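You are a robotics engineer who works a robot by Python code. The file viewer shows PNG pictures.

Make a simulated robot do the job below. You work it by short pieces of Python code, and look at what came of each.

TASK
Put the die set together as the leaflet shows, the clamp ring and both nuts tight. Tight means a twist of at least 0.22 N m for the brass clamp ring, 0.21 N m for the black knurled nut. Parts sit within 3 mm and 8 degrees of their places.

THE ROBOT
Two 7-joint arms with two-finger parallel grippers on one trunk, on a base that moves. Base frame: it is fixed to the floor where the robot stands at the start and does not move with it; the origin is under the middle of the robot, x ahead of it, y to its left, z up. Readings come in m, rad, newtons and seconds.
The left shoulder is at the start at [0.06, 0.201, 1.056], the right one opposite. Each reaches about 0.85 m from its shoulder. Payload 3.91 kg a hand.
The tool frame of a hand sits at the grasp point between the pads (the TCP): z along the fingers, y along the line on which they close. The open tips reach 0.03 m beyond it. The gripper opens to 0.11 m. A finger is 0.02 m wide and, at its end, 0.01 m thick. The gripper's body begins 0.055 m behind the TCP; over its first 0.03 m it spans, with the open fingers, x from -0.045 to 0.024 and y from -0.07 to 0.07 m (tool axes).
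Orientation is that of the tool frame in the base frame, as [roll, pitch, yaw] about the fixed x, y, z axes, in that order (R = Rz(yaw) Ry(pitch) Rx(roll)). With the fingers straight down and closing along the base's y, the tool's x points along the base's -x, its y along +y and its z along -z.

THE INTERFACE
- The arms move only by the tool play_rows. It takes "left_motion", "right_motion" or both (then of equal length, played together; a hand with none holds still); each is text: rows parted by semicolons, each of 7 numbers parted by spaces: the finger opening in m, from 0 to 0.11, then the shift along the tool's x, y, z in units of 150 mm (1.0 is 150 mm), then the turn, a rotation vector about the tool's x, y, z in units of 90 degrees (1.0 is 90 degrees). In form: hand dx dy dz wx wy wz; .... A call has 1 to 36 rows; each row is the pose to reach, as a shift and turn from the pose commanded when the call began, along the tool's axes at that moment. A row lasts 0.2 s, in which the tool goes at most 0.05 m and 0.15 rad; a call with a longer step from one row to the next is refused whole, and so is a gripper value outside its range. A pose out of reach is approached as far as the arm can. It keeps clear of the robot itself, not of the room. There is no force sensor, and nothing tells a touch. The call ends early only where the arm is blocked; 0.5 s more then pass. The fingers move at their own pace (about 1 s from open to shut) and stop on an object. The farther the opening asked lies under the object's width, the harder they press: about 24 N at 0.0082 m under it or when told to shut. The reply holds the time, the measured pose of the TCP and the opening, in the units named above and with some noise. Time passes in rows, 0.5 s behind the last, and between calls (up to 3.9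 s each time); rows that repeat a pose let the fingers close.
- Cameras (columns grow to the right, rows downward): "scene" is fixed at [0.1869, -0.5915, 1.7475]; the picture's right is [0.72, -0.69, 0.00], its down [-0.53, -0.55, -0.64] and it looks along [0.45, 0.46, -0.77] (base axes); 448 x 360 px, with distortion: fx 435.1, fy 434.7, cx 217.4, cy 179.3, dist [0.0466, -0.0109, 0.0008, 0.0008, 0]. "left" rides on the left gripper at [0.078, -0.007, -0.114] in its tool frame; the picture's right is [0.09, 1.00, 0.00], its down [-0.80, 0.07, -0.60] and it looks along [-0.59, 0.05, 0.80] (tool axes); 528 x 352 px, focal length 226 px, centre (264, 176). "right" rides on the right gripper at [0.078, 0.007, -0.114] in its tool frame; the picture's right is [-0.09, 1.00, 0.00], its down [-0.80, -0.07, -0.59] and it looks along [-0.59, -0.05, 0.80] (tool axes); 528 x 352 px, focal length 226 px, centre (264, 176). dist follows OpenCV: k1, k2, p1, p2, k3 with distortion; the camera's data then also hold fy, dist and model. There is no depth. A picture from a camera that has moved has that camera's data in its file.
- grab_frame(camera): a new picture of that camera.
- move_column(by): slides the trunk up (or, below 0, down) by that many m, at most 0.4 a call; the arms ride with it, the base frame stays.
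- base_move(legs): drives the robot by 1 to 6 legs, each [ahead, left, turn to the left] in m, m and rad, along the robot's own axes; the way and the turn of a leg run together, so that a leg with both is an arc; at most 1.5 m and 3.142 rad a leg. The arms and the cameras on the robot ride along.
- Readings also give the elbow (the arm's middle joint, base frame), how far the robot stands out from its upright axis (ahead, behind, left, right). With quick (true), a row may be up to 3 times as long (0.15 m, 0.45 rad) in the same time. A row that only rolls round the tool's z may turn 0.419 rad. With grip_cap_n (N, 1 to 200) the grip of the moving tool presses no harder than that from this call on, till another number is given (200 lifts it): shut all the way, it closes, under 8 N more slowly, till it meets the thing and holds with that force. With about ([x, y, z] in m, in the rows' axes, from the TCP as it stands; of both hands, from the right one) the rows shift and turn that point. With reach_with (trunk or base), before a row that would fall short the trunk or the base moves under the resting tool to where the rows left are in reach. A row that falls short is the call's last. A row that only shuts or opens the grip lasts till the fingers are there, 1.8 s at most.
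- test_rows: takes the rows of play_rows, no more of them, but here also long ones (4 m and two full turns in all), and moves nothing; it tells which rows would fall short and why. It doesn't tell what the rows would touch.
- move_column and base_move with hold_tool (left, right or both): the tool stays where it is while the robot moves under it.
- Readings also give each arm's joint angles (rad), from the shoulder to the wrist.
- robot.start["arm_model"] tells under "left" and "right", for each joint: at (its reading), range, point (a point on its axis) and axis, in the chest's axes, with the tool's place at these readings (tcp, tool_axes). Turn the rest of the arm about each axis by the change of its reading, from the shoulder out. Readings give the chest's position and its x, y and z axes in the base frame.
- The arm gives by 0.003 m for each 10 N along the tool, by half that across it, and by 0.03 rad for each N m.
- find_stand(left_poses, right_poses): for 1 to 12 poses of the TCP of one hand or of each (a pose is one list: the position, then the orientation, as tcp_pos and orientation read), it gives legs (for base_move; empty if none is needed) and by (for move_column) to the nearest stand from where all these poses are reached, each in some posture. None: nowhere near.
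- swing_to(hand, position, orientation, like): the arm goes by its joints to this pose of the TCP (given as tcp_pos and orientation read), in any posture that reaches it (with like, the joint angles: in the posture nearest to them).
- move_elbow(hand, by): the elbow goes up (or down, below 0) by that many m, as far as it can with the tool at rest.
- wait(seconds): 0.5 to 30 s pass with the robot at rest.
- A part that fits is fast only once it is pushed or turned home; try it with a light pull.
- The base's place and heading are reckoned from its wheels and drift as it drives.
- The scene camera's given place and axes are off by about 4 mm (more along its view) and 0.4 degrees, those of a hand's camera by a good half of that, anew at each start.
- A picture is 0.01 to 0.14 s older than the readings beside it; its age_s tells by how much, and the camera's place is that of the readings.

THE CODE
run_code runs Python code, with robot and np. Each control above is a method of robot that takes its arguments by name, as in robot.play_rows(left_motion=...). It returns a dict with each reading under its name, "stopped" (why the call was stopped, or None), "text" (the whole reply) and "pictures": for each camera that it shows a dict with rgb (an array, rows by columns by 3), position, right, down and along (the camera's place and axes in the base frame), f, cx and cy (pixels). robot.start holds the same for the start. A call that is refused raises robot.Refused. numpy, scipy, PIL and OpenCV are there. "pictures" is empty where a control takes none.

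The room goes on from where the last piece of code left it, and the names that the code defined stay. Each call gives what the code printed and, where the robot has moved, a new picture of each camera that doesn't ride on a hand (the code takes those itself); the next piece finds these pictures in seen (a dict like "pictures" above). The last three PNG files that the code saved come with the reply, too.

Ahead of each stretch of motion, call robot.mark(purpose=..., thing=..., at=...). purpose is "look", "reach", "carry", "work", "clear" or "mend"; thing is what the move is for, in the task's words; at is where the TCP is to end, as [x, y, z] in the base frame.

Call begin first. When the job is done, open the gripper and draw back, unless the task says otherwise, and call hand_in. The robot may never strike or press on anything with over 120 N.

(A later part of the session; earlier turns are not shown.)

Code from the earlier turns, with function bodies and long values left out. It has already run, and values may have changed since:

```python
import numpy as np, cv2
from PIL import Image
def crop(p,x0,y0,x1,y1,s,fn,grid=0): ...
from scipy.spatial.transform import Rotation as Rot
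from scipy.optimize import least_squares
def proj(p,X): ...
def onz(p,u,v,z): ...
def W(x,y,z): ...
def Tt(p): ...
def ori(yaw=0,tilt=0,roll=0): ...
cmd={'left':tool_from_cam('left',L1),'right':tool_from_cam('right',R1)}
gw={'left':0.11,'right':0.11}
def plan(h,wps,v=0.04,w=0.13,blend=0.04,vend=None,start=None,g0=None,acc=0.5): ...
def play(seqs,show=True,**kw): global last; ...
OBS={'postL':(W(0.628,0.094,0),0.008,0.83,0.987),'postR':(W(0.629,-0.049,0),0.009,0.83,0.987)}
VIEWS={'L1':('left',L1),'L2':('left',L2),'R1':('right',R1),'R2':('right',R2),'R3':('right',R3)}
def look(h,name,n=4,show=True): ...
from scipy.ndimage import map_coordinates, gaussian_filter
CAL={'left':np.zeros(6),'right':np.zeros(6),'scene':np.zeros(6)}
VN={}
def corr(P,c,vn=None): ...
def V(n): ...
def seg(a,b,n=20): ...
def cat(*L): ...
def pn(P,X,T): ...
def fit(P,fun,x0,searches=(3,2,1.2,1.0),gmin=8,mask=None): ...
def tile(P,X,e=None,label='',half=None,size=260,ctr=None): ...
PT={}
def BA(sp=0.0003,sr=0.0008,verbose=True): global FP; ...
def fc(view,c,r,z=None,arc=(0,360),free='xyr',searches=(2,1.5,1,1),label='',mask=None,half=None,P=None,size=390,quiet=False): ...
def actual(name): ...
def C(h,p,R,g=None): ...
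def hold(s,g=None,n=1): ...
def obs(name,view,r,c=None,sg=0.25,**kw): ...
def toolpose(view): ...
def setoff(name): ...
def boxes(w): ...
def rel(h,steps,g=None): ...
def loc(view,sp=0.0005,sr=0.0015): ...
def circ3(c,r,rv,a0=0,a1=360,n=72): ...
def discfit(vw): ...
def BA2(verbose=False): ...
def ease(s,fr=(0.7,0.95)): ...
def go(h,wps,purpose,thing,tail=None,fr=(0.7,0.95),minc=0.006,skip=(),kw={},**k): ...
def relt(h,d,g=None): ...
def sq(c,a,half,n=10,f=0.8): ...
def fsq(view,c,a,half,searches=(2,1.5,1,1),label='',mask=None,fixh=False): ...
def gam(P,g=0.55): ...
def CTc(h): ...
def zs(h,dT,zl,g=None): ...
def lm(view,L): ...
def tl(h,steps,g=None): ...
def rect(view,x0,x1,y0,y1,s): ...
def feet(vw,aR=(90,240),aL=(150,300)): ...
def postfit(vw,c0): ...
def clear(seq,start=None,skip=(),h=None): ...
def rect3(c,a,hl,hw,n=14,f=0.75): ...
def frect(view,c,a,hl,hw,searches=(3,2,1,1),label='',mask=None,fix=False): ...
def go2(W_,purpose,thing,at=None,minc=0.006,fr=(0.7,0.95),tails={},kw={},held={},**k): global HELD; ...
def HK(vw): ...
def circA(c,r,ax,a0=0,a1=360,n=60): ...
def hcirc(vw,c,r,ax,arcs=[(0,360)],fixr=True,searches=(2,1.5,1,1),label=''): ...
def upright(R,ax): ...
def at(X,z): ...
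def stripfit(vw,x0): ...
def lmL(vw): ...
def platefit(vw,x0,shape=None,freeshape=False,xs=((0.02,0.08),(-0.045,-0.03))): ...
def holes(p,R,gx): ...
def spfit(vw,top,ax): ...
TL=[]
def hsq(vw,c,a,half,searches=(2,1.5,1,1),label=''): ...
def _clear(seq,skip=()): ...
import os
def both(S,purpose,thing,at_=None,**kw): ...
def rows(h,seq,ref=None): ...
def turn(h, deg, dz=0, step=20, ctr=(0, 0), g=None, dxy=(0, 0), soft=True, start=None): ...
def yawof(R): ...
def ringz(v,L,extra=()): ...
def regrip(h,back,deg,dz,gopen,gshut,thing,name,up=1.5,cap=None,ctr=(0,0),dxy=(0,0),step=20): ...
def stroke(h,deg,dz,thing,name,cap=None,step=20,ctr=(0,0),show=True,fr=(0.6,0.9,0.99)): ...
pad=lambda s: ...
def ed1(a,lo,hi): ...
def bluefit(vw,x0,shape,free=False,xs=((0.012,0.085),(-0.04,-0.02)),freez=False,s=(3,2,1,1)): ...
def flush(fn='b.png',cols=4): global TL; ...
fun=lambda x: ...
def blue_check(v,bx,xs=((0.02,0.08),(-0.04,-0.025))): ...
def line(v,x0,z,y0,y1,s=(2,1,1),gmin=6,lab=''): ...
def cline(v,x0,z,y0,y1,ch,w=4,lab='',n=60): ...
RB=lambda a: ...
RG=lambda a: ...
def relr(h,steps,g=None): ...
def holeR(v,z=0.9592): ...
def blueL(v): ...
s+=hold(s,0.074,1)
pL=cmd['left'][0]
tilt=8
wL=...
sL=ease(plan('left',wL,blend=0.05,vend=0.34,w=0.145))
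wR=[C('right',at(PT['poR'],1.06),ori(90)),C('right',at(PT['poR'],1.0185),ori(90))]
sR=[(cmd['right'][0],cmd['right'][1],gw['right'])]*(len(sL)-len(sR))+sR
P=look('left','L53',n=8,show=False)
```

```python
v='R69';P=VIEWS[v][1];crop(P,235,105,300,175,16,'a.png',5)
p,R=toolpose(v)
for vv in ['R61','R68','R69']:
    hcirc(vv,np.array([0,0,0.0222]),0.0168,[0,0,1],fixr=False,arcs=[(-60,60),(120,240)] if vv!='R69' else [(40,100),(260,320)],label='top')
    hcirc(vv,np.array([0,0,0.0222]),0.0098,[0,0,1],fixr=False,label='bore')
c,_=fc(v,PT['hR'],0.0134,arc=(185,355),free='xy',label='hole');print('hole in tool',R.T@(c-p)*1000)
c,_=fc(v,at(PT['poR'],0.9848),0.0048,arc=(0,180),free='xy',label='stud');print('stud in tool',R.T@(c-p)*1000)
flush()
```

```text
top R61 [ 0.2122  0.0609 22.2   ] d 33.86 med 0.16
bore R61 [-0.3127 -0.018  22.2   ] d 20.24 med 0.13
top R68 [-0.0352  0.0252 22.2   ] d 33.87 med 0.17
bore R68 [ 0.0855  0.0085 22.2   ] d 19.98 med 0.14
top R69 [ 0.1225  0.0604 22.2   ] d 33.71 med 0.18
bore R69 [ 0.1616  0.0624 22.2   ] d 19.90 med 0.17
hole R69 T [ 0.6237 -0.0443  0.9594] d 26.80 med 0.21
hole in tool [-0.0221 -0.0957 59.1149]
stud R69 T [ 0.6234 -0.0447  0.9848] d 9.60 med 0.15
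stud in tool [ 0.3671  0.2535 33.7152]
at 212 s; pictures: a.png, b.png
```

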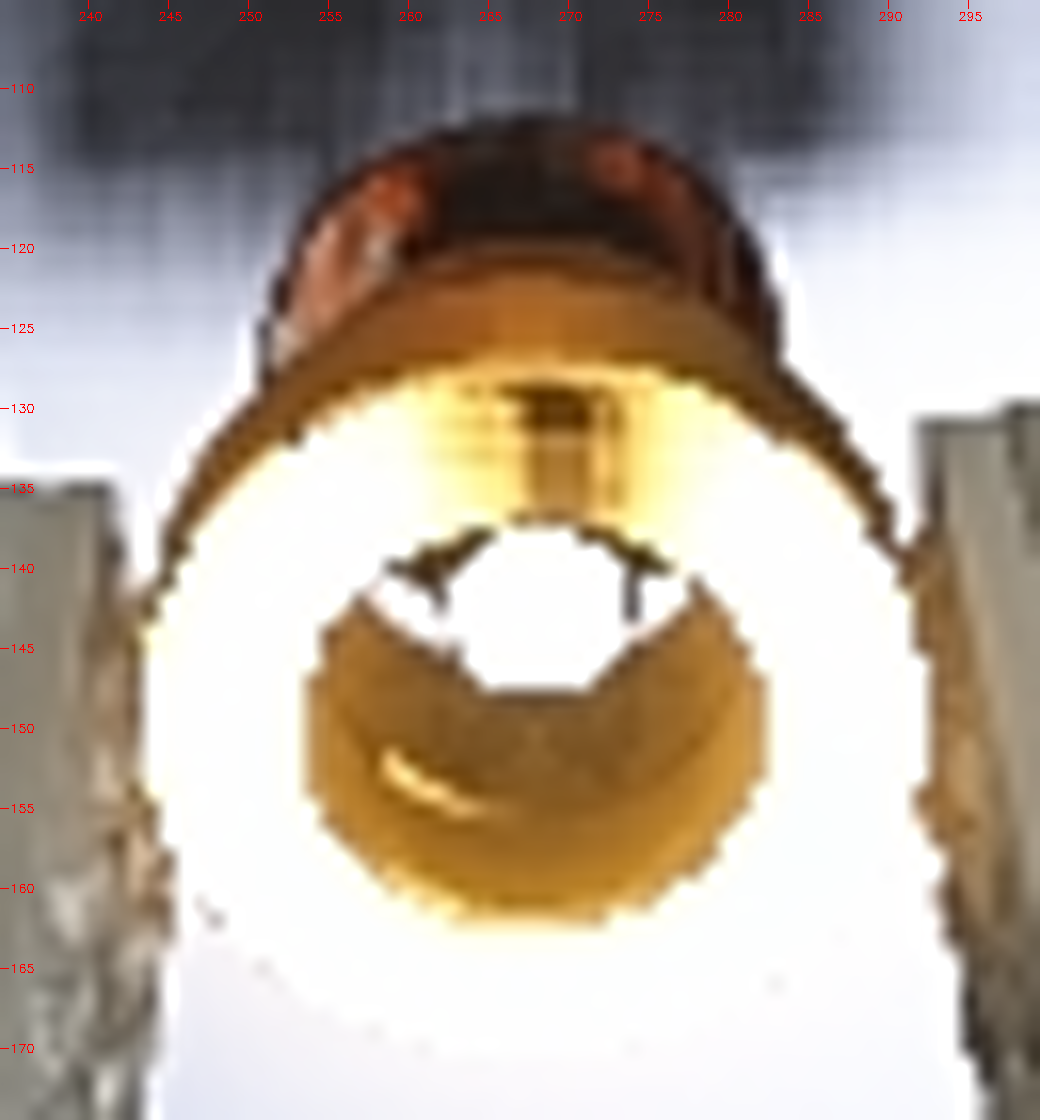

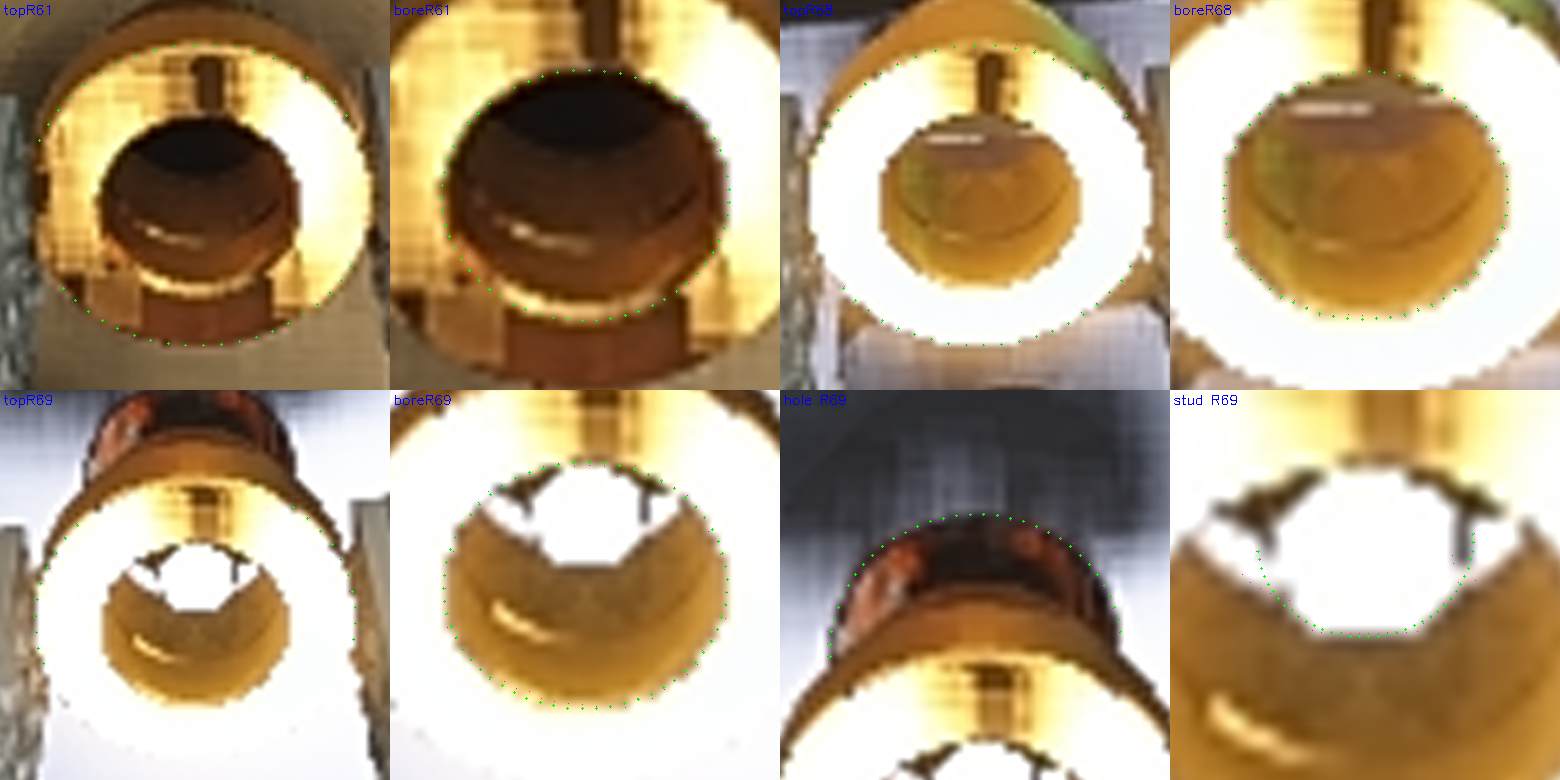

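```python
K=HK('R69');print(onz(K,268.0,142.55,0.0332)*1000, onz(K,268.0,142.55,0.0340)*1000)
print(np.round(VIEWS['R69'][1]['rgb'][135:150,260:277,2]).astype(int))
hcirc('R69',np.array([0,0,0.0332]),0.0041,[0,0,1],fixr=False,label='stud',searches=(1,1))
# left bush
pl,Rl=toolpose('L53');ax=Rl.T@np.array([0,0,-1.]);c=Rl.T@(PT['bush1']-pl);print(ax,c*1000)
cl=hcirc('L53',c,0.0168,ax,fixr=False,label='top',searches=(3,2,1,1))
K=HK('L53');fun=lambda x:circA(np.array(x[:3]),0.0168,ax);x,m,e=fit(K,fun,cl,(2,1,1));print('free z',x*1000,m)
hcirc('L53',cl,0.0099,ax,fixr=False,label='bore')
flush()
```

```text
[ 0.1684  0.2395 33.2   ] [-0.2599  0.2142 34.    ]
[[249 237 216 198 175 155 146 117  53  58  59  47  82  66 123 160 188]
 [251 241 221 208 189 168 156 136  87  74  75  66 100  86 138 173 201]
 [249 240 225 220 219 198 166  80 103  76  83  91 129 145 162 188 211]
 [246 243 225 155  51  81 237 238 242 245 247  69  46  54 184 206 219]
 [241  83  55  32  81 254 250 249 250 251 252 255 254  72  33  65 222]
 [ 70  26  49  90 255 255 254 254 255 255 254 254 254 255  65  52  85]
 [169  75  81 254 255 254 254 254 254 255 255 254 254 255  96 255 252]
 [255 255 108 255 254 254 255 255 255 255 254 255 255 255  96 255 252]
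 [254 255 207 255 254 255 255 255 255 255 255 255 255 255 110 255 226]
 [162 255 245 255 255 254 254 255 255 255 255 255 254 255 224 180  83]
 [ 58  80 156 153 255 253 254 255 254 254 254 254 254 255  90  63  58]
 [ 43  45  56  81 255 253 252 253 254 254 254 253 255  94  47  51  46]
 [ 38  46  43  55  99 254 255 255 255 255 255 255 100  52  44  48  40]
 [ 44  45  44  53  55  83  75  74  74  74  76  80  54  53  41  48  46]
 [ 39  40  33  44  52  47  50  54  47  53  50  46  52  42  36  44  43]]
stud R69 [-0.0616  0.3709 33.2   ] d 8.32 med 0.16
[ 0.1362 -0.0022  0.9907] [ 1.2347 -0.669  25.266 ]
top L53 [ 1.3616 -0.1019 25.2498] d 34.47 med 0.13
free z [ 3.302  -0.2358 21.6802] 0.13529163345317435
bore L53 [ 1.3384 -0.6477 25.2518] d 18.43 med 0.21
at 212 s; pictures: b.png
```

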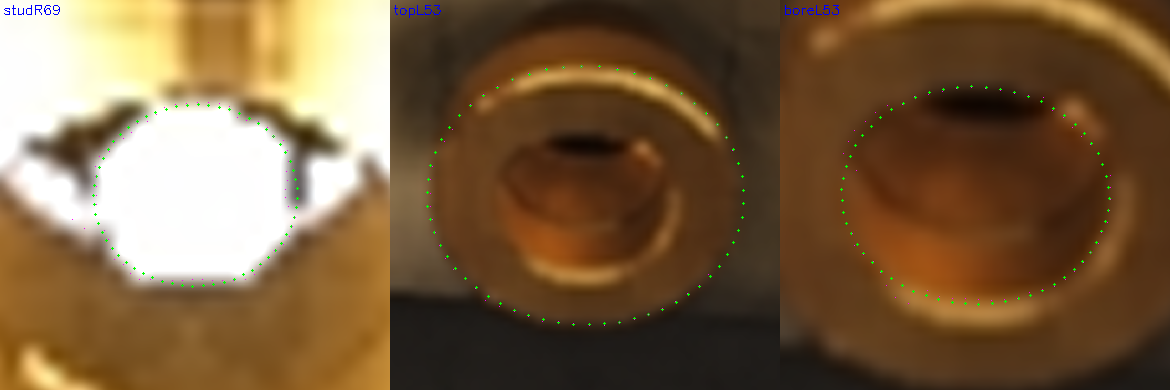

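```python
sR=zs('right',(0,-0.1),[-2,-5,-7.5,-8.5])
e=relt('left',(1.8,-0.1,3.2))
sL=[relt('left',(1.0,0,1.8),0.048),(e[0],e[1],0.043),(e[0],e[1],0.04),(e[0],e[1],0.022)]
robot.mark(purpose='carry',thing='brass flanged bush',at=at(PT['poR'],0.99).tolist())
r=play({'right':sR,'left':sL})
P=look('right','R70',n=6,show=False);crop(P,215,85,320,180,10,'a.png',5)
hcirc('R70',np.array([0,0,0.0222]),0.0098,[0,0,1],fixr=False,label='bore')
hcirc('R70',np.array([0,0,0.0247]),0.0041,[0,0,1],fixr=False,label='stud',searches=(2,1,1))
P=look('left','L54',n=6,show=False)
hcirc('L54',np.array([-0.0004,0,0.022]),0.017,ax,fixr=False,arcs=[(-60,60),(120,240)],label='top');flush()
```

```text
right t=212.8 T [ 0.6243 -0.0469  1.0105] err mm [-1.5922 -0.6414  1.2   ] rot [-0.003   0.0036  0.0028] grip 0.0328 q [0.089, 0.529, 0.827, 1.911, -0.695, 1.216, -0.487] col [-0.5, 0.09]
left t=212.8 T [0.7149 0.0641 0.8581] err mm [-3.5762  2.366   1.3165] rot [-0.0036  0.0024  0.0012] grip 0.0329 q [0.042, 0.997, 0.541, 1.595, -0.84, 1.105, -2.211] col [-0.5, 0.09]
R70 tcpT [ 0.6235 -0.0447  1.0102] err mm [-2.3611  1.4721  0.9362] rot [ 0.0007  0.004  -0.0002]
bore R70 [ 0.0916  0.0626 22.2   ] d 19.82 med 0.14
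stud R70 [ 0.2695 -0.1063 24.7   ] d 8.45 med 0.14
L54 tcpT [0.716  0.0643 0.8575] err mm [-2.5347  2.5427  0.7083] rot [-0.0024  0.0023  0.002 ]
top L54 [ 0.034   0.0336 21.9404] d 34.37 med 0.13
at 213 s; pictures: scene, a.png, b.png
```

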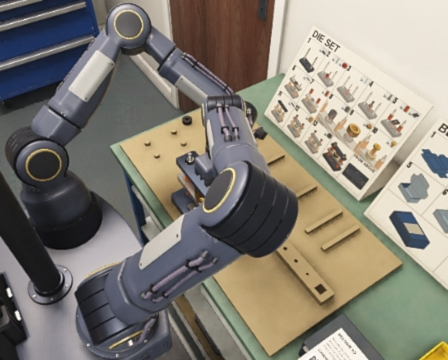

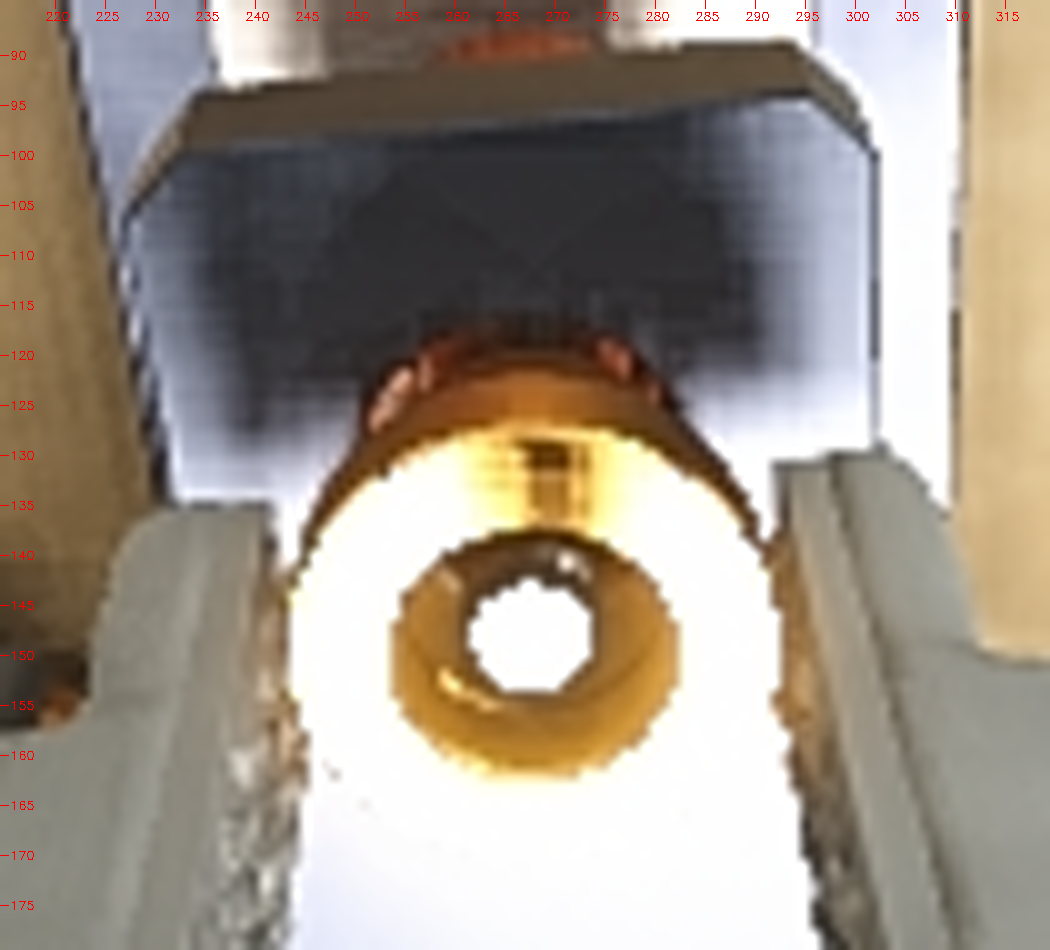

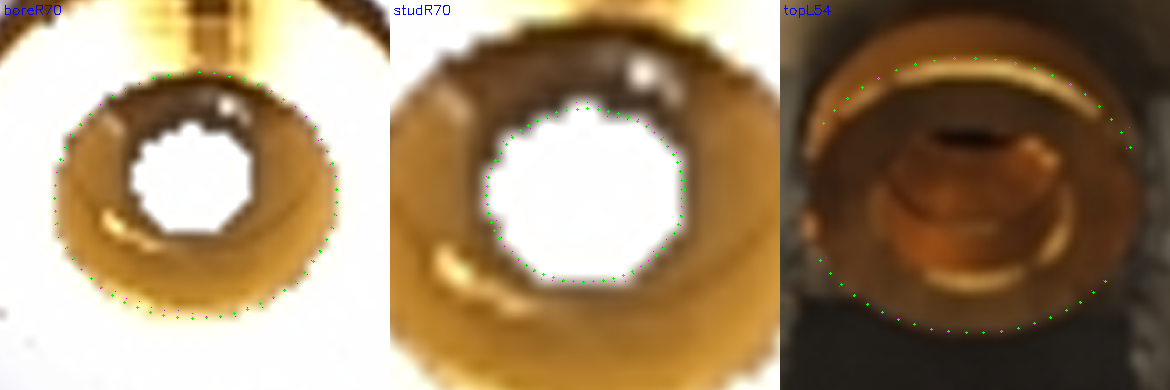

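```python
r=play({'right':zs('right',(0.3,0.0),[-2,-5,-7,-8])})
P=look('right','R71',n=6,show=False);crop(P,215,85,320,180,10,'a.png',5)
hcirc('R71',np.array([0,0,0.0222]),0.0098,[0,0,1],fixr=False,label='bore')
hcirc('R71',np.array([0,0,0.0167]),0.0041,[0,0,1],fixr=False,label='stud',searches=(2,1,1));flush()
```

```text
right t=213.8 T [ 0.625  -0.0461  1.004 ] err mm [-1.2176  0.0968  2.7   ] rot [-0.001   0.0026  0.0028] grip 0.0328 q [0.089, 0.539, 0.819, 1.92, -0.707, 1.197, -0.478] col [-0.5, 0.09]
R71 tcpT [ 0.6247 -0.0453  1.003 ] err mm [-1.5066  0.9556  1.6799] rot [0.0024 0.0019 0.0016]
bore R71 [ 0.0365  0.0643 22.2   ] d 19.97 med 0.16
stud R71 [ 1.5666  0.3684 16.7   ] d 8.22 med 0.13
at 214 s; pictures: scene, a.png, b.png
```

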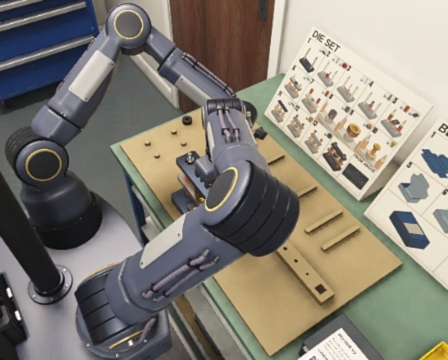

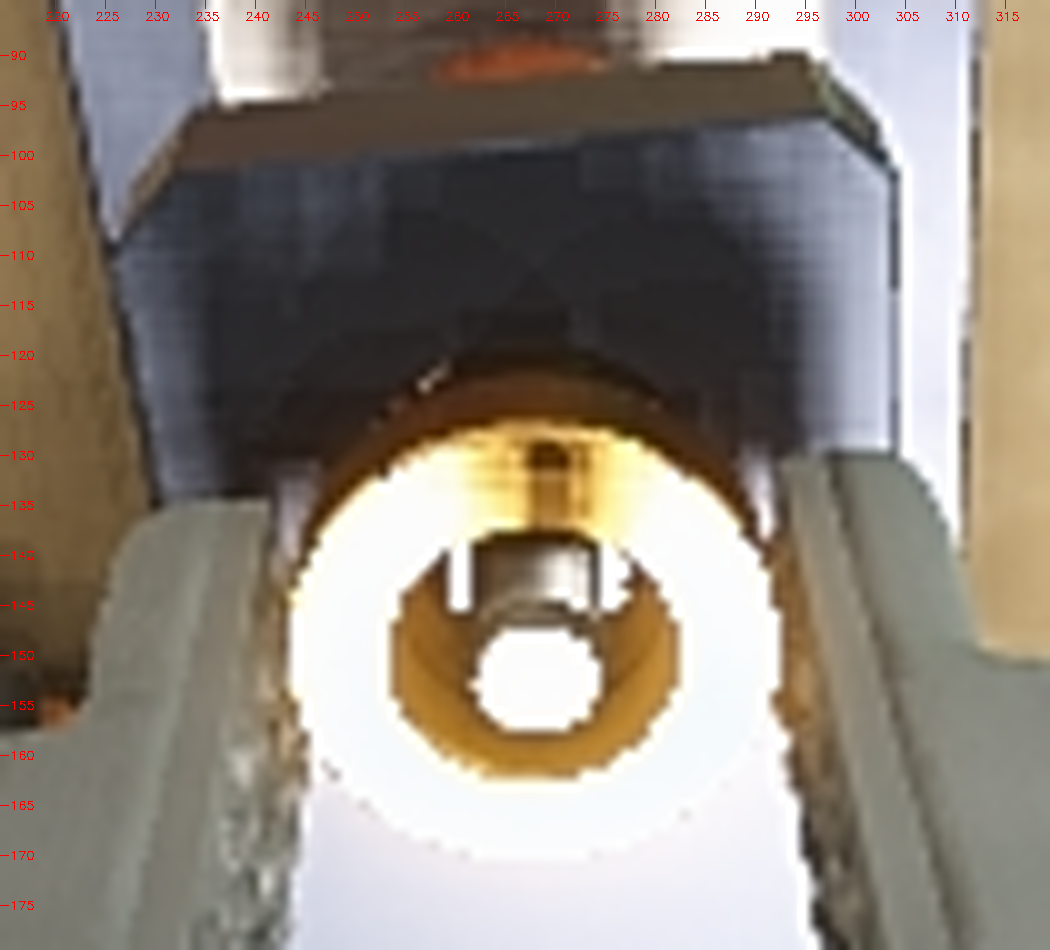

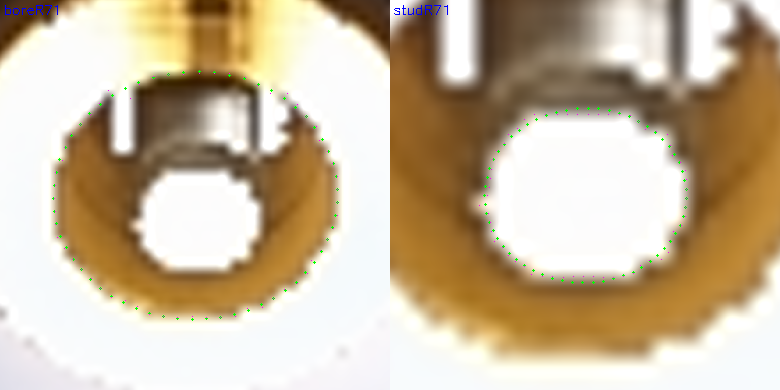

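```python
def pfit(v,x0,sh=None,s=(3,2,1,1)):
    K=HK(v)
    def fun(x,sh):
        c=np.array(x[:3]);M=Rot.from_rotvec([0,0,x[3]*10]).as_matrix()
        L=[seg([0.004,sh[0],0],[0.019,sh[0],0],14),seg([0.004,-sh[0],0],[0.019,-sh[0],0],14),seg([sh[1],-0.019,0],[sh[1],0.019,0],30)]
        X,T=cat(*L);return X@M.T+c,T@M.T
    if sh is None:
        f2=lambda y:fun([x0[0],x0[1]+y[2],x0[2],y[3]],y[:2]);y,m,e=fit(K,f2,[0.028,0.028,0,0],s);print(v,'shape',y*1000,m);TL.append(tile(K,f2(y)[0],e,v,size=480));return y
    f2=lambda y:fun(y,sh);y,m,e=fit(K,f2,list(x0)+[0],s);print(v,'hole',y[:3]*1000,'yaw',y[3]*10,m);TL.append(tile(K,f2(y)[0],e,v,size=480));return y
sh=pfit('R69',[0,-0.0001,0.0591])
for v,z in [('R69',0.0591),('R70',0.0506),('R71',0.045)]: pfit(v,[0,0,z],sh[:2])
flush()
for v,z in [('R69',0.0332),('R70',0.0247),('R71',0.019)]:
    hcirc(v,np.array([0,0,z]),0.0041,[0,0,1],fixr=False,label='stud',searches=(2,1,1))
TL.clear()
A=[]
for v in ['R70','R71']:
    im=np.clip(VIEWS[v][1]['rgb'],0,255)[108:142,240:296];im=(255*(im/255)**0.5).astype(np.uint8)
    A.append(cv2.resize(im,None,fx=16,fy=16,interpolation=cv2.INTER_CUBIC))
Image.fromarray(np.hstack(A)).save('a.png')
```

```text
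R69 shape [27.6541 27.19    0.2692 -0.5474] 0.14711528055258674
R69 hole [ 0.0007  0.1692 59.0977] yaw -0.005499590444190032 0.14741574389366952
R70 hole [ 0.1176 -0.2383 50.5138] yaw -0.0023767371175436023 0.13953742817417714
R71 hole [ 0.9747  0.0775 43.3863] yaw 0.008905398683085576 0.17924641729349894
stud R69 [-0.0619  0.3765 33.2   ] d 8.33 med 0.15
stud R70 [ 0.2695 -0.1063 24.7   ] d 8.45 med 0.14
stud R71 [ 0.2029  0.2886 19.    ] d 8.36 med 0.13
at 214 s; pictures: b.png, a.png
```

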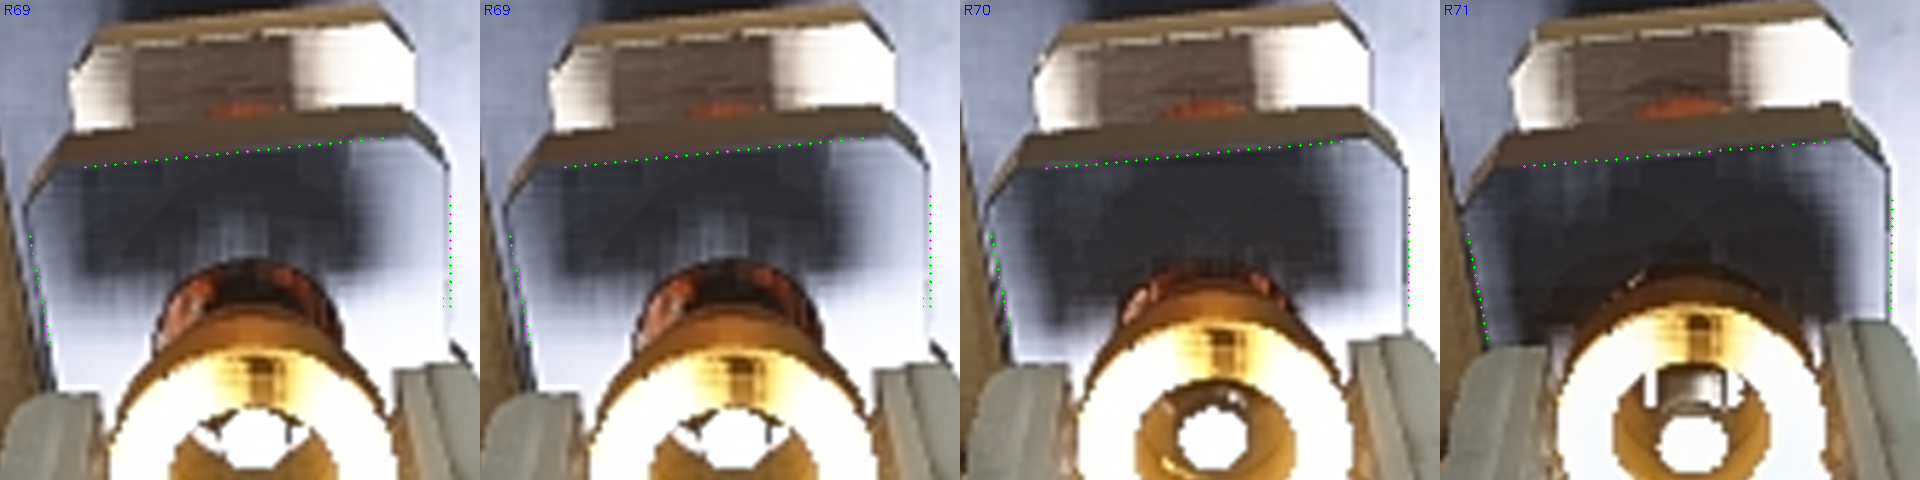

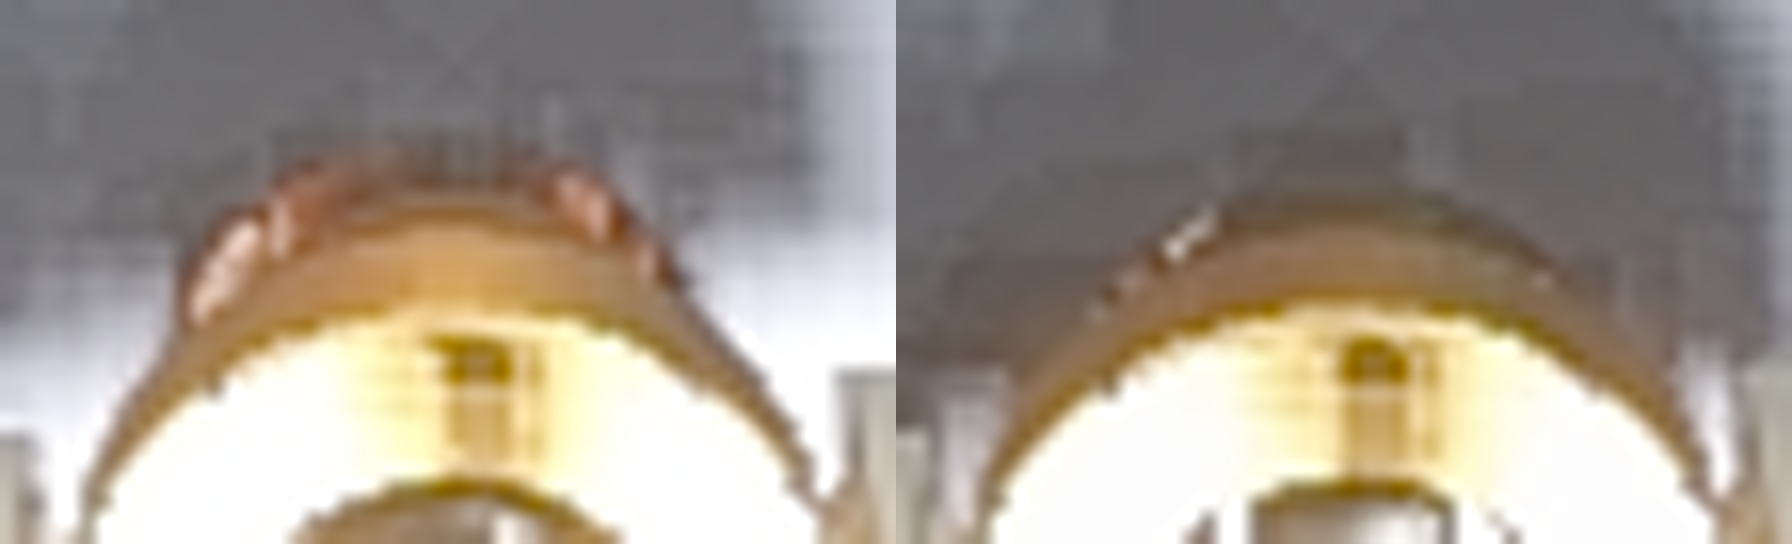

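```python
def relpose(v0,v1,feats,win=6,sp=0.002,sr=0.003,show=True):
    h=VIEWS[v0][0];P0=V(v0);P1=corr(VIEWS[v1][1],CAL[h],None)
    X=np.array([onz(P0,u,v,z) for u,v,z in feats]);uv0=proj(P0,X);uv1=proj(P1,X)
    g0=np.sqrt(np.clip(P0['rgb'].mean(2),0,255));g1=np.sqrt(np.clip(P1['rgb'].mean(2),0,255))
    g0=gaussian_filter(g0,0.7);g1=gaussian_filter(g1,0.7);out=[]
    yy,xx=np.mgrid[-win:win+1,-win:win+1];T_=[]
    for (u,v,z),q in zip(feats,uv1):
        pts=np.array([onz(P0,u+a,v+b,z) for a,b in zip(xx.ravel(),yy.ravel())]);w=proj(P1,pts)
        a0=map_coordinates(g0,[v+yy.ravel(),u+xx.ravel()],order=3)
        def res(d):
            a1=map_coordinates(g1,[w[:,1]+d[1],w[:,0]+d[0]],order=3);A=np.c_[a1,np.ones_like(a1)];return A@np.linalg.lstsq(A,a0,rcond=None)[0]-a0
        o=least_squares(res,[0,0],diff_step=None,x_scale=1,loss='soft_l1',f_scale=0.3);out.append(q+o.x)
    out=np.array(out)
    def res(x): return np.r_[((proj(corr(VIEWS[v1][1],CAL[h],x),X)-out)/0.12).ravel(),x/np.r_[[sp]*3,[sr]*3]]
    o=least_squares(res,np.zeros(6),x_scale=1e-3,loss='soft_l1',f_scale=1.5);VN[v1]=o.x
    print('res',o.fun[:-6].round(1).reshape(-1,2).tolist());p0,R0=toolpose(v0);p1,R1=toolpose(v1)
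    print(v1,'moved T mm',Tt(p1-p0)*1000,'rot',Tt(Rot.from_matrix(R1@R0.T).as_rotvec())*1000,'cmd',Tt(VIEWS[v1][1]['cmd'][0]-VIEWS[v0][1]['cmd'][0])*1000)
    return p1-p0
crop(VIEWS['R70'][1],0,0,400,200,4,'a.png',10)
```

```text
at 214 s; pictures: a.png
```

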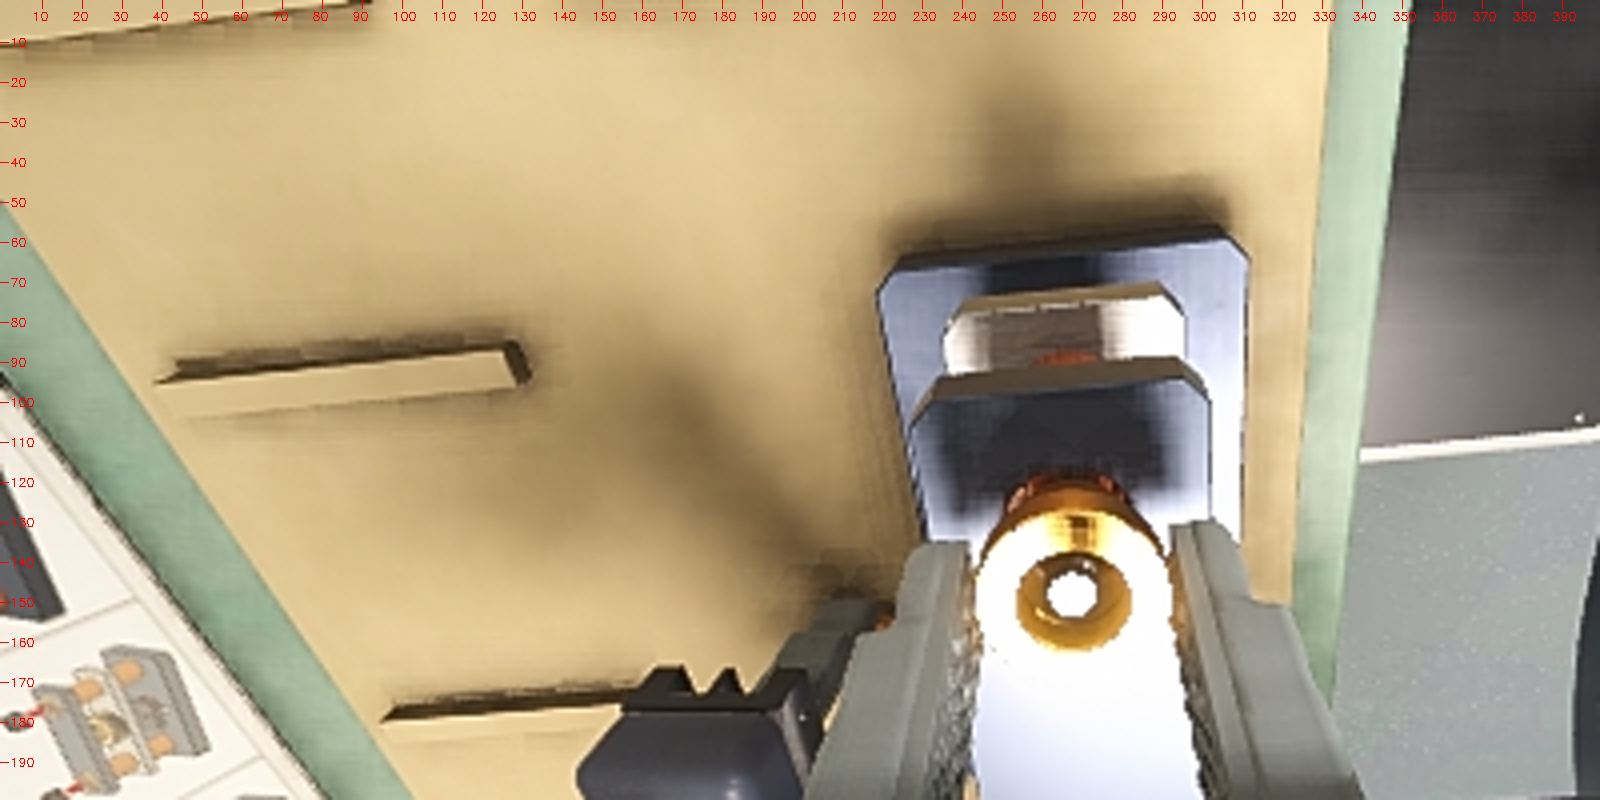

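```python
F=[(126,89,0.822),(43,94,0.822),(99,178,0.822),(222,69,0.8372),(308,61,0.8372),(239,79,0.897),(292,75,0.897),(232,101,0.9594),(298,96,0.9594),(88,6,0.822)]
VN.pop('R70',None)
relpose('R70','R69',F,win=5);relpose('R70','R71',F,win=5)
for v in ['R69','R70','R71']:
    c,_=fc(v,at(PT['poR'],0.9853),0.0041,free='xyr',searches=(2,1,1),quiet=True);p,R=toolpose(v);print(v,'stud T',Tt(c),'in tool',R.T@(c-p)*1000)
TL.clear()
```

```text
res [[-1.9, 0.1], [11.4, -1.5], [-3.4, 3.3], [-0.3, 0.2], [-0.7, -1.1], [4.4, -3.0], [-1.1, -0.8], [-1.6, 9.2], [1.3, 0.5], [1.3, 0.0]]
R69 moved T mm [0.7984 0.0454 8.0579] rot [ 0.5472  2.1922 -0.9899] cmd [-0.   0.1  8.5]
res [[-4.5, 1.0], [0.8, -0.1], [0.0, 2.9], [-1.4, -0.9], [1.0, -2.1], [-4.5, 4.4], [-0.9, 0.4], [2.5, -6.7], [-0.1, 2.4], [29.0, -5.0]]
R71 moved T mm [ 0.2409  0.6066 -8.0333] rot [ 3.9311 -1.6761 -1.3801] cmd [ 0.3  0.  -8. ]
R69 stud T [ 0.6238 -0.0447  0.9853] in tool [ 0.0437  0.3758 32.9965]
R70 stud T [ 0.6236 -0.0449  0.9853] in tool [ 0.1337 -0.1143 24.9359]
R71 stud T [ 0.6234 -0.0455  0.9853] in tool [ 1.4437  0.3623 16.8969]
at 214 s; pictures: none, as the robot has not moved
```

```python
def edgeoff(P,X,T,ch,w):
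    im=ch(P['rgb']);uv,nr=pn(P,X,T);s=np.linspace(-w,w,int(8*w)+1);E=[]
    for q,nn in zip(uv,nr):
        q0=q.copy()
        for it in range(3):
            Q=q0+np.outer(s,nn);a=map_coordinates(im,[Q[:,1],Q[:,0]],order=1,mode='nearest');lo,hi=a[:3].mean(),a[-3:].mean()
            e=-w+np.clip((a-hi)/(lo-hi),-.3,1.3).mean()*2*w;q0=q0+e*nn
        E.append(q0)
    return np.array(E),nr
LU=lambda a:a.mean(-1)
def rellines(v0,v1,L,sp=0.002,sr=0.003):
    h=VIEWS[v0][0];P0=V(v0);D=[];P1=V(v1)
    for (a,b,z,ch,w) in L:
        X,T=seg(onz(P0,*a,z),onz(P0,*b,z),int(np.hypot(a[0]-b[0],a[1]-b[1]))+1);E,nr=edgeoff(P0,X,T,ch,w)
        Y=np.array([onz(P0,*e,z) for e in E]);c=Y.mean(0);d=np.linalg.svd(Y-c)[2][0];X=c+np.outer((Y-c)@d,d)
        E1,n1=edgeoff(P1,X,np.tile(d,(len(X),1)),ch,w);D.append((X,E1,n1))
    def res(x):
        P=corr(VIEWS[v1][1],CAL[h],x);o=[]
        for X,E,n in D:
            r_=((proj(P,X)-E)*n).sum(1);t=np.linspace(-1,1,len(r_));k=np.polyfit(t,r_,1);o+=[k[1]/0.07,k[0]/0.2]
        return np.r_[o,x/np.r_[[sp]*3,[sr]*3]]
    o=least_squares(res,np.zeros(6),x_scale=1e-3,loss='soft_l1',f_scale=1.5);VN[v1]=o.x
    print('res',o.fun[:-6].round(1).reshape(-1,2).tolist());p0,R0=toolpose(v0);p1,R1=toolpose(v1)
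    print(v1,'moved T mm',Tt(p1-p0)*1000,'rot',Tt(Rot.from_matrix(R1@R0.T).as_rotvec())*1000,'cmd',Tt(VIEWS[v1][1]['cmd'][0]-VIEWS[v0][1]['cmd'][0])*1000)
L_=[((332,5),(322,140),0.8126,RG,3),((4,56),(98,192),0.8126,RG,3),((351,5),(341,105),0.804,LU,3),((311.5,68),(310,125),0.8372,RB,3),((219,76),(225,104),0.8372,RB,2.5),
    ((50,94.5),(120,87.5),0.824,LU,2),((102,179.5),(150,175.5),0.824,LU,2),((226,66.5),(303,59),0.8372,RB,2.5),((238,93.5),(292,89),0.943,LU,2),((236,98.5),(294,94),0.9594,RB,2),((244,74),(287,70.3),0.882,RB,2)]
for v in ['R69','R71']:
    VN.pop(v,None);rellines('R70',v,L_);rellines('R70',v,L_)
for v in ['R69','R70','R71']:
    c,_=fc(v,at(PT['poR'],0.9853),0.0041,free='xyr',searches=(2,1,1),quiet=True);p,R=toolpose(v);print(v,'stud T',Tt(c),'in tool',R.T@(c-p)*1000)
TL.clear()
```

```text
res [[0.0, 0.1], [0.1, 0.4], [-0.3, 0.3], [0.5, -0.1], [-0.2, 0.2], [0.3, -0.1], [-0.2, 0.0], [1.1, -0.3], [-1.7, -0.8], [2.6, -1.2], [-2.1, 0.7]]
R69 moved T mm [0.5152 0.2278 7.7577] rot [ 0.4458 -0.1009 -1.0947] cmd [-0.   0.1  8.5]
res [[0.1, -0.0], [0.0, 0.5], [-0.2, 0.3], [0.4, -0.1], [-0.3, 0.2], [0.1, -0.0], [0.1, 0.0], [0.8, -0.4], [-0.5, -0.8], [1.1, -1.4], [-2.9, 0.7]]
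R69 moved T mm [0.5164 0.0991 7.7388] rot [ 0.9989 -0.0861 -0.9376] cmd [-0.   0.1  8.5]
res [[0.3, -0.4], [0.0, -0.1], [-0.6, -0.5], [0.5, -0.4], [-0.3, -0.2], [-0.1, -0.1], [0.0, -0.2], [0.9, -1.0], [0.7, -1.3], [-0.1, -0.2], [-2.1, 0.9]]
R71 moved T mm [ 0.3327  0.3758 -6.8657] rot [ 2.5758 -1.3361  0.5393] cmd [ 0.3  0.  -8. ]
res [[0.4, -0.2], [0.1, -0.0], [-0.7, -0.3], [0.6, -0.4], [-0.3, -0.3], [0.1, -0.0], [-0.0, -0.1], [0.8, -0.2], [0.1, -0.2], [0.3, -0.4], [-1.8, 0.3]]
R71 moved T mm [ 0.3297  0.4967 -6.898 ] rot [ 2.756  -1.2864 -0.0909] cmd [ 0.3  0.  -8. ]
R69 stud T [ 0.6236 -0.0448  0.9853] in tool [ 0.2165  0.3849 32.676 ]
R70 stud T [ 0.6236 -0.0449  0.9853] in tool [ 0.1337 -0.1143 24.9359]
R71 stud T [ 0.6235 -0.0449  0.9853] in tool [ 0.768   0.3221 18.0362]
at 214 s; pictures: none, as the robot has not moved
```

```python
r=play({'right':zs('right',(0.05,0.4),[-1,-3,-4.5])})
P=look('right','R72',n=6,show=False);crop(P,215,85,320,180,10,'a.png',5)
L2=[l for l in L_]
VN.pop('R72',None)
for i in range(3): rellines('R70','R72',L2)
for v in ['R72']:
    c,_=fc(v,at(PT['poR'],0.9853),0.0041,free='xyr',searches=(2,1,1),quiet=True);p,R=toolpose(v);print(v,'stud T',Tt(c),'in tool',R.T@(c-p)*1000)
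hcirc('R72',np.array([0,0,0.0222]),0.0098,[0,0,1],fixr=False,label='bore');TL.clear()
```

```text
right t=214.7 T [ 0.6243 -0.044   0.998 ] err mm [-1.9714  1.8027  1.2   ] rot [-0.003   0.0026  0.0028] grip 0.0328 q [0.087, 0.548, 0.812, 1.93, -0.719, 1.183, -0.469] col [-0.5, 0.09]
R72 tcpT [ 0.6232 -0.0447  0.9993] err mm [-3.0569  1.1305  2.5352] rot [0.0004 0.0007 0.0012]
res [[-0.4, -0.2], [0.0, -0.3], [0.2, -0.2], [0.2, -0.2], [-0.1, -0.4], [-0.2, -0.1], [0.1, -0.3], [1.1, -0.6], [0.4, -0.4], [0.1, -1.1], [-2.2, 0.3]]
R72 moved T mm [  0.3522   0.6227 -11.9746] rot [ 1.2082 -2.1114  0.4611] cmd [  0.35   0.4  -12.5 ]
res [[-0.4, -0.2], [0.0, -0.8], [0.2, -0.1], [0.3, -0.2], [-0.2, -0.4], [-0.2, -0.0], [0.0, -0.2], [1.0, -0.5], [1.3, -0.4], [-0.5, -1.1], [-1.9, 0.5]]
R72 moved T mm [  0.4216   0.6175 -11.9997] rot [ 1.779  -1.7496  0.1478] cmd [  0.35   0.4  -12.5 ]
res [[-0.4, -0.2], [0.0, -0.8], [0.2, -0.1], [0.3, -0.2], [-0.2, -0.4], [-0.2, -0.0], [0.0, -0.2], [0.9, -0.4], [1.3, -0.4], [-0.5, -1.1], [-1.9, 0.5]]
R72 moved T mm [  0.4255   0.6166 -12.0022] rot [ 1.8597 -1.7267  0.0999] cmd [  0.35   0.4  -12.5 ]
R72 stud T [ 0.6236 -0.0449  0.9853] in tool [ 0.8096  0.3601 12.9324]
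bore R72 [-0.0307  0.0293 22.2   ] d 20.02 med 0.15
at 215 s; pictures: scene, a.png
```

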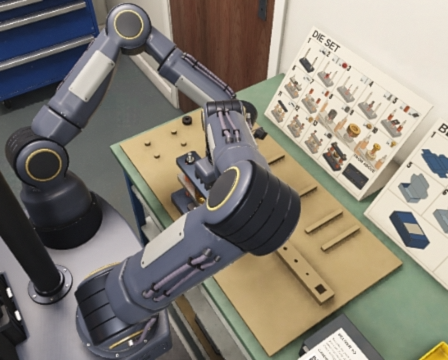

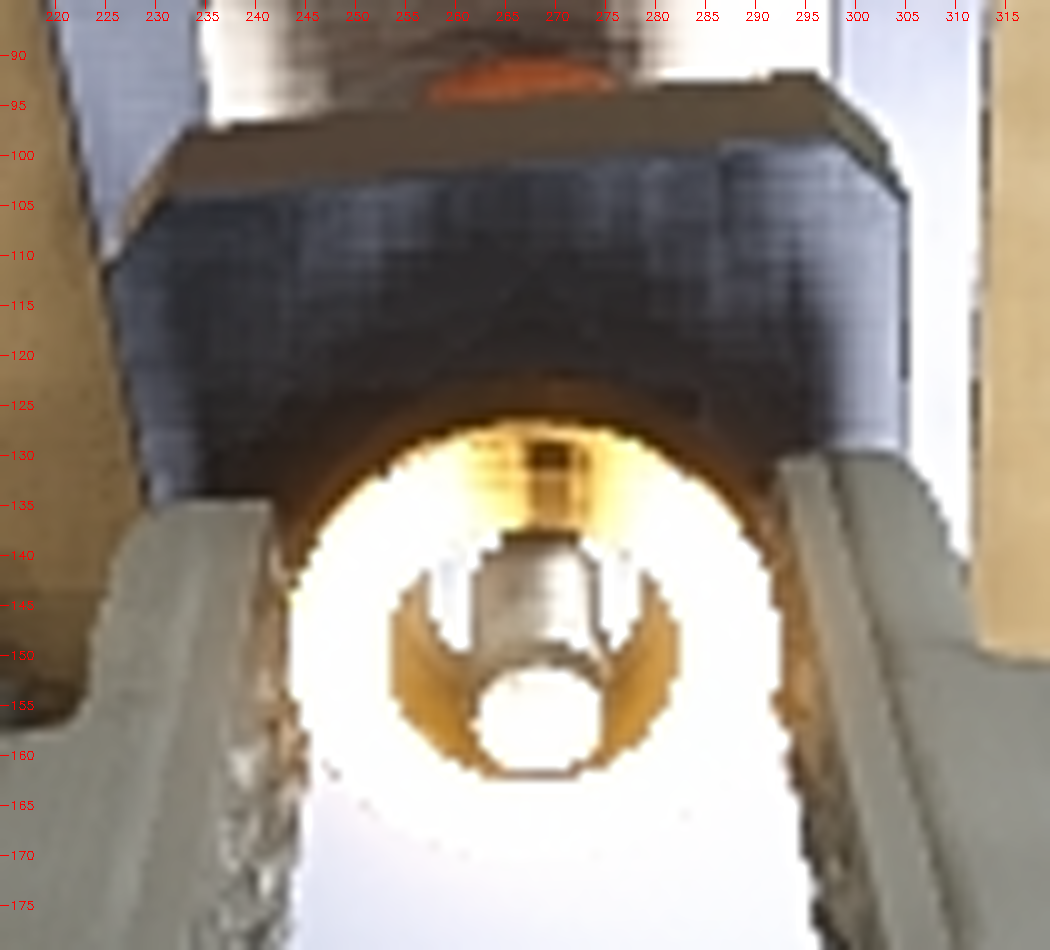

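```python
s=zs('right',(0,0.1),[-2,-5,-7.5,-8.5,-8.8])
r=play({'right':s})
P=look('right','R73',n=6,show=False)
VN.pop('R73',None)
for i in range(3): rellines('R70','R73',L_)
for v in ['R73']:
    c,_=fc(v,at(PT['poR'],0.9853),0.0041,free='xyr',searches=(2,1,1),quiet=True);p,R=toolpose(v);print(v,'stud T',Tt(c),'in tool',R.T@(c-p)*1000,Tt(p))
hcirc('R73',np.array([0,0,0.0222]),0.0098,[0,0,1],fixr=False,arcs=[(-90,90)],label='bore');TL.clear();crop(P,215,85,320,180,10,'a.png',5)
```

```text
right t=216.0 T [ 0.6252 -0.0451  0.9893] err mm [-1.0605  0.6538  1.3   ] rot [ 0.001  -0.0006  0.0028] grip 0.0328 q [0.082, 0.562, 0.798, 1.943, -0.737, 1.161, -0.457] col [-0.5, 0.09]
R73 tcpT [ 0.6224 -0.0439  0.9888] err mm [-3.8027  1.8462  0.8277] rot [0.0003 0.0006 0.0036]
res [[-0.3, -0.2], [-0.1, -1.1], [0.5, -0.1], [-0.4, -0.1], [0.1, -0.3], [-0.1, 0.0], [-0.0, 0.1], [1.0, 0.7], [-0.3, -0.6], [0.5, 0.1], [-1.0, -0.1]]
R73 moved T mm [  0.1601   0.9206 -21.0414] rot [ 0.8867 -2.5334  0.2792] cmd [  0.35   0.5  -21.3 ]
res [[-0.2, -0.2], [-0.1, -1.4], [0.5, -0.1], [-0.3, -0.1], [0.1, -0.2], [-0.1, -0.0], [0.1, 0.1], [1.0, 0.6], [0.0, -0.7], [0.2, 0.1], [-1.3, 0.5]]
R73 moved T mm [  0.224    0.9274 -21.0213] rot [ 1.1135 -2.2538  0.1928] cmd [  0.35   0.5  -21.3 ]
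res [[-0.2, -0.1], [-0.1, -1.4], [0.5, -0.1], [-0.3, -0.1], [0.1, -0.2], [-0.1, -0.0], [0.1, 0.1], [1.1, 0.6], [-0.3, -0.9], [0.4, 0.1], [-1.2, 0.5]]
R73 moved T mm [  0.2296   0.9381 -21.0207] rot [ 1.1094 -2.2241  0.1588] cmd [  0.35   0.5  -21.3 ]
R73 stud T [ 0.6237 -0.0451  0.9853] in tool [1.3555 0.025  3.913 ] [ 0.6238 -0.0438  0.9892]
bore R73 [ 0.0318  0.0533 22.2   ] d 20.04 med 0.11
at 216 s; pictures: scene, a.png
```

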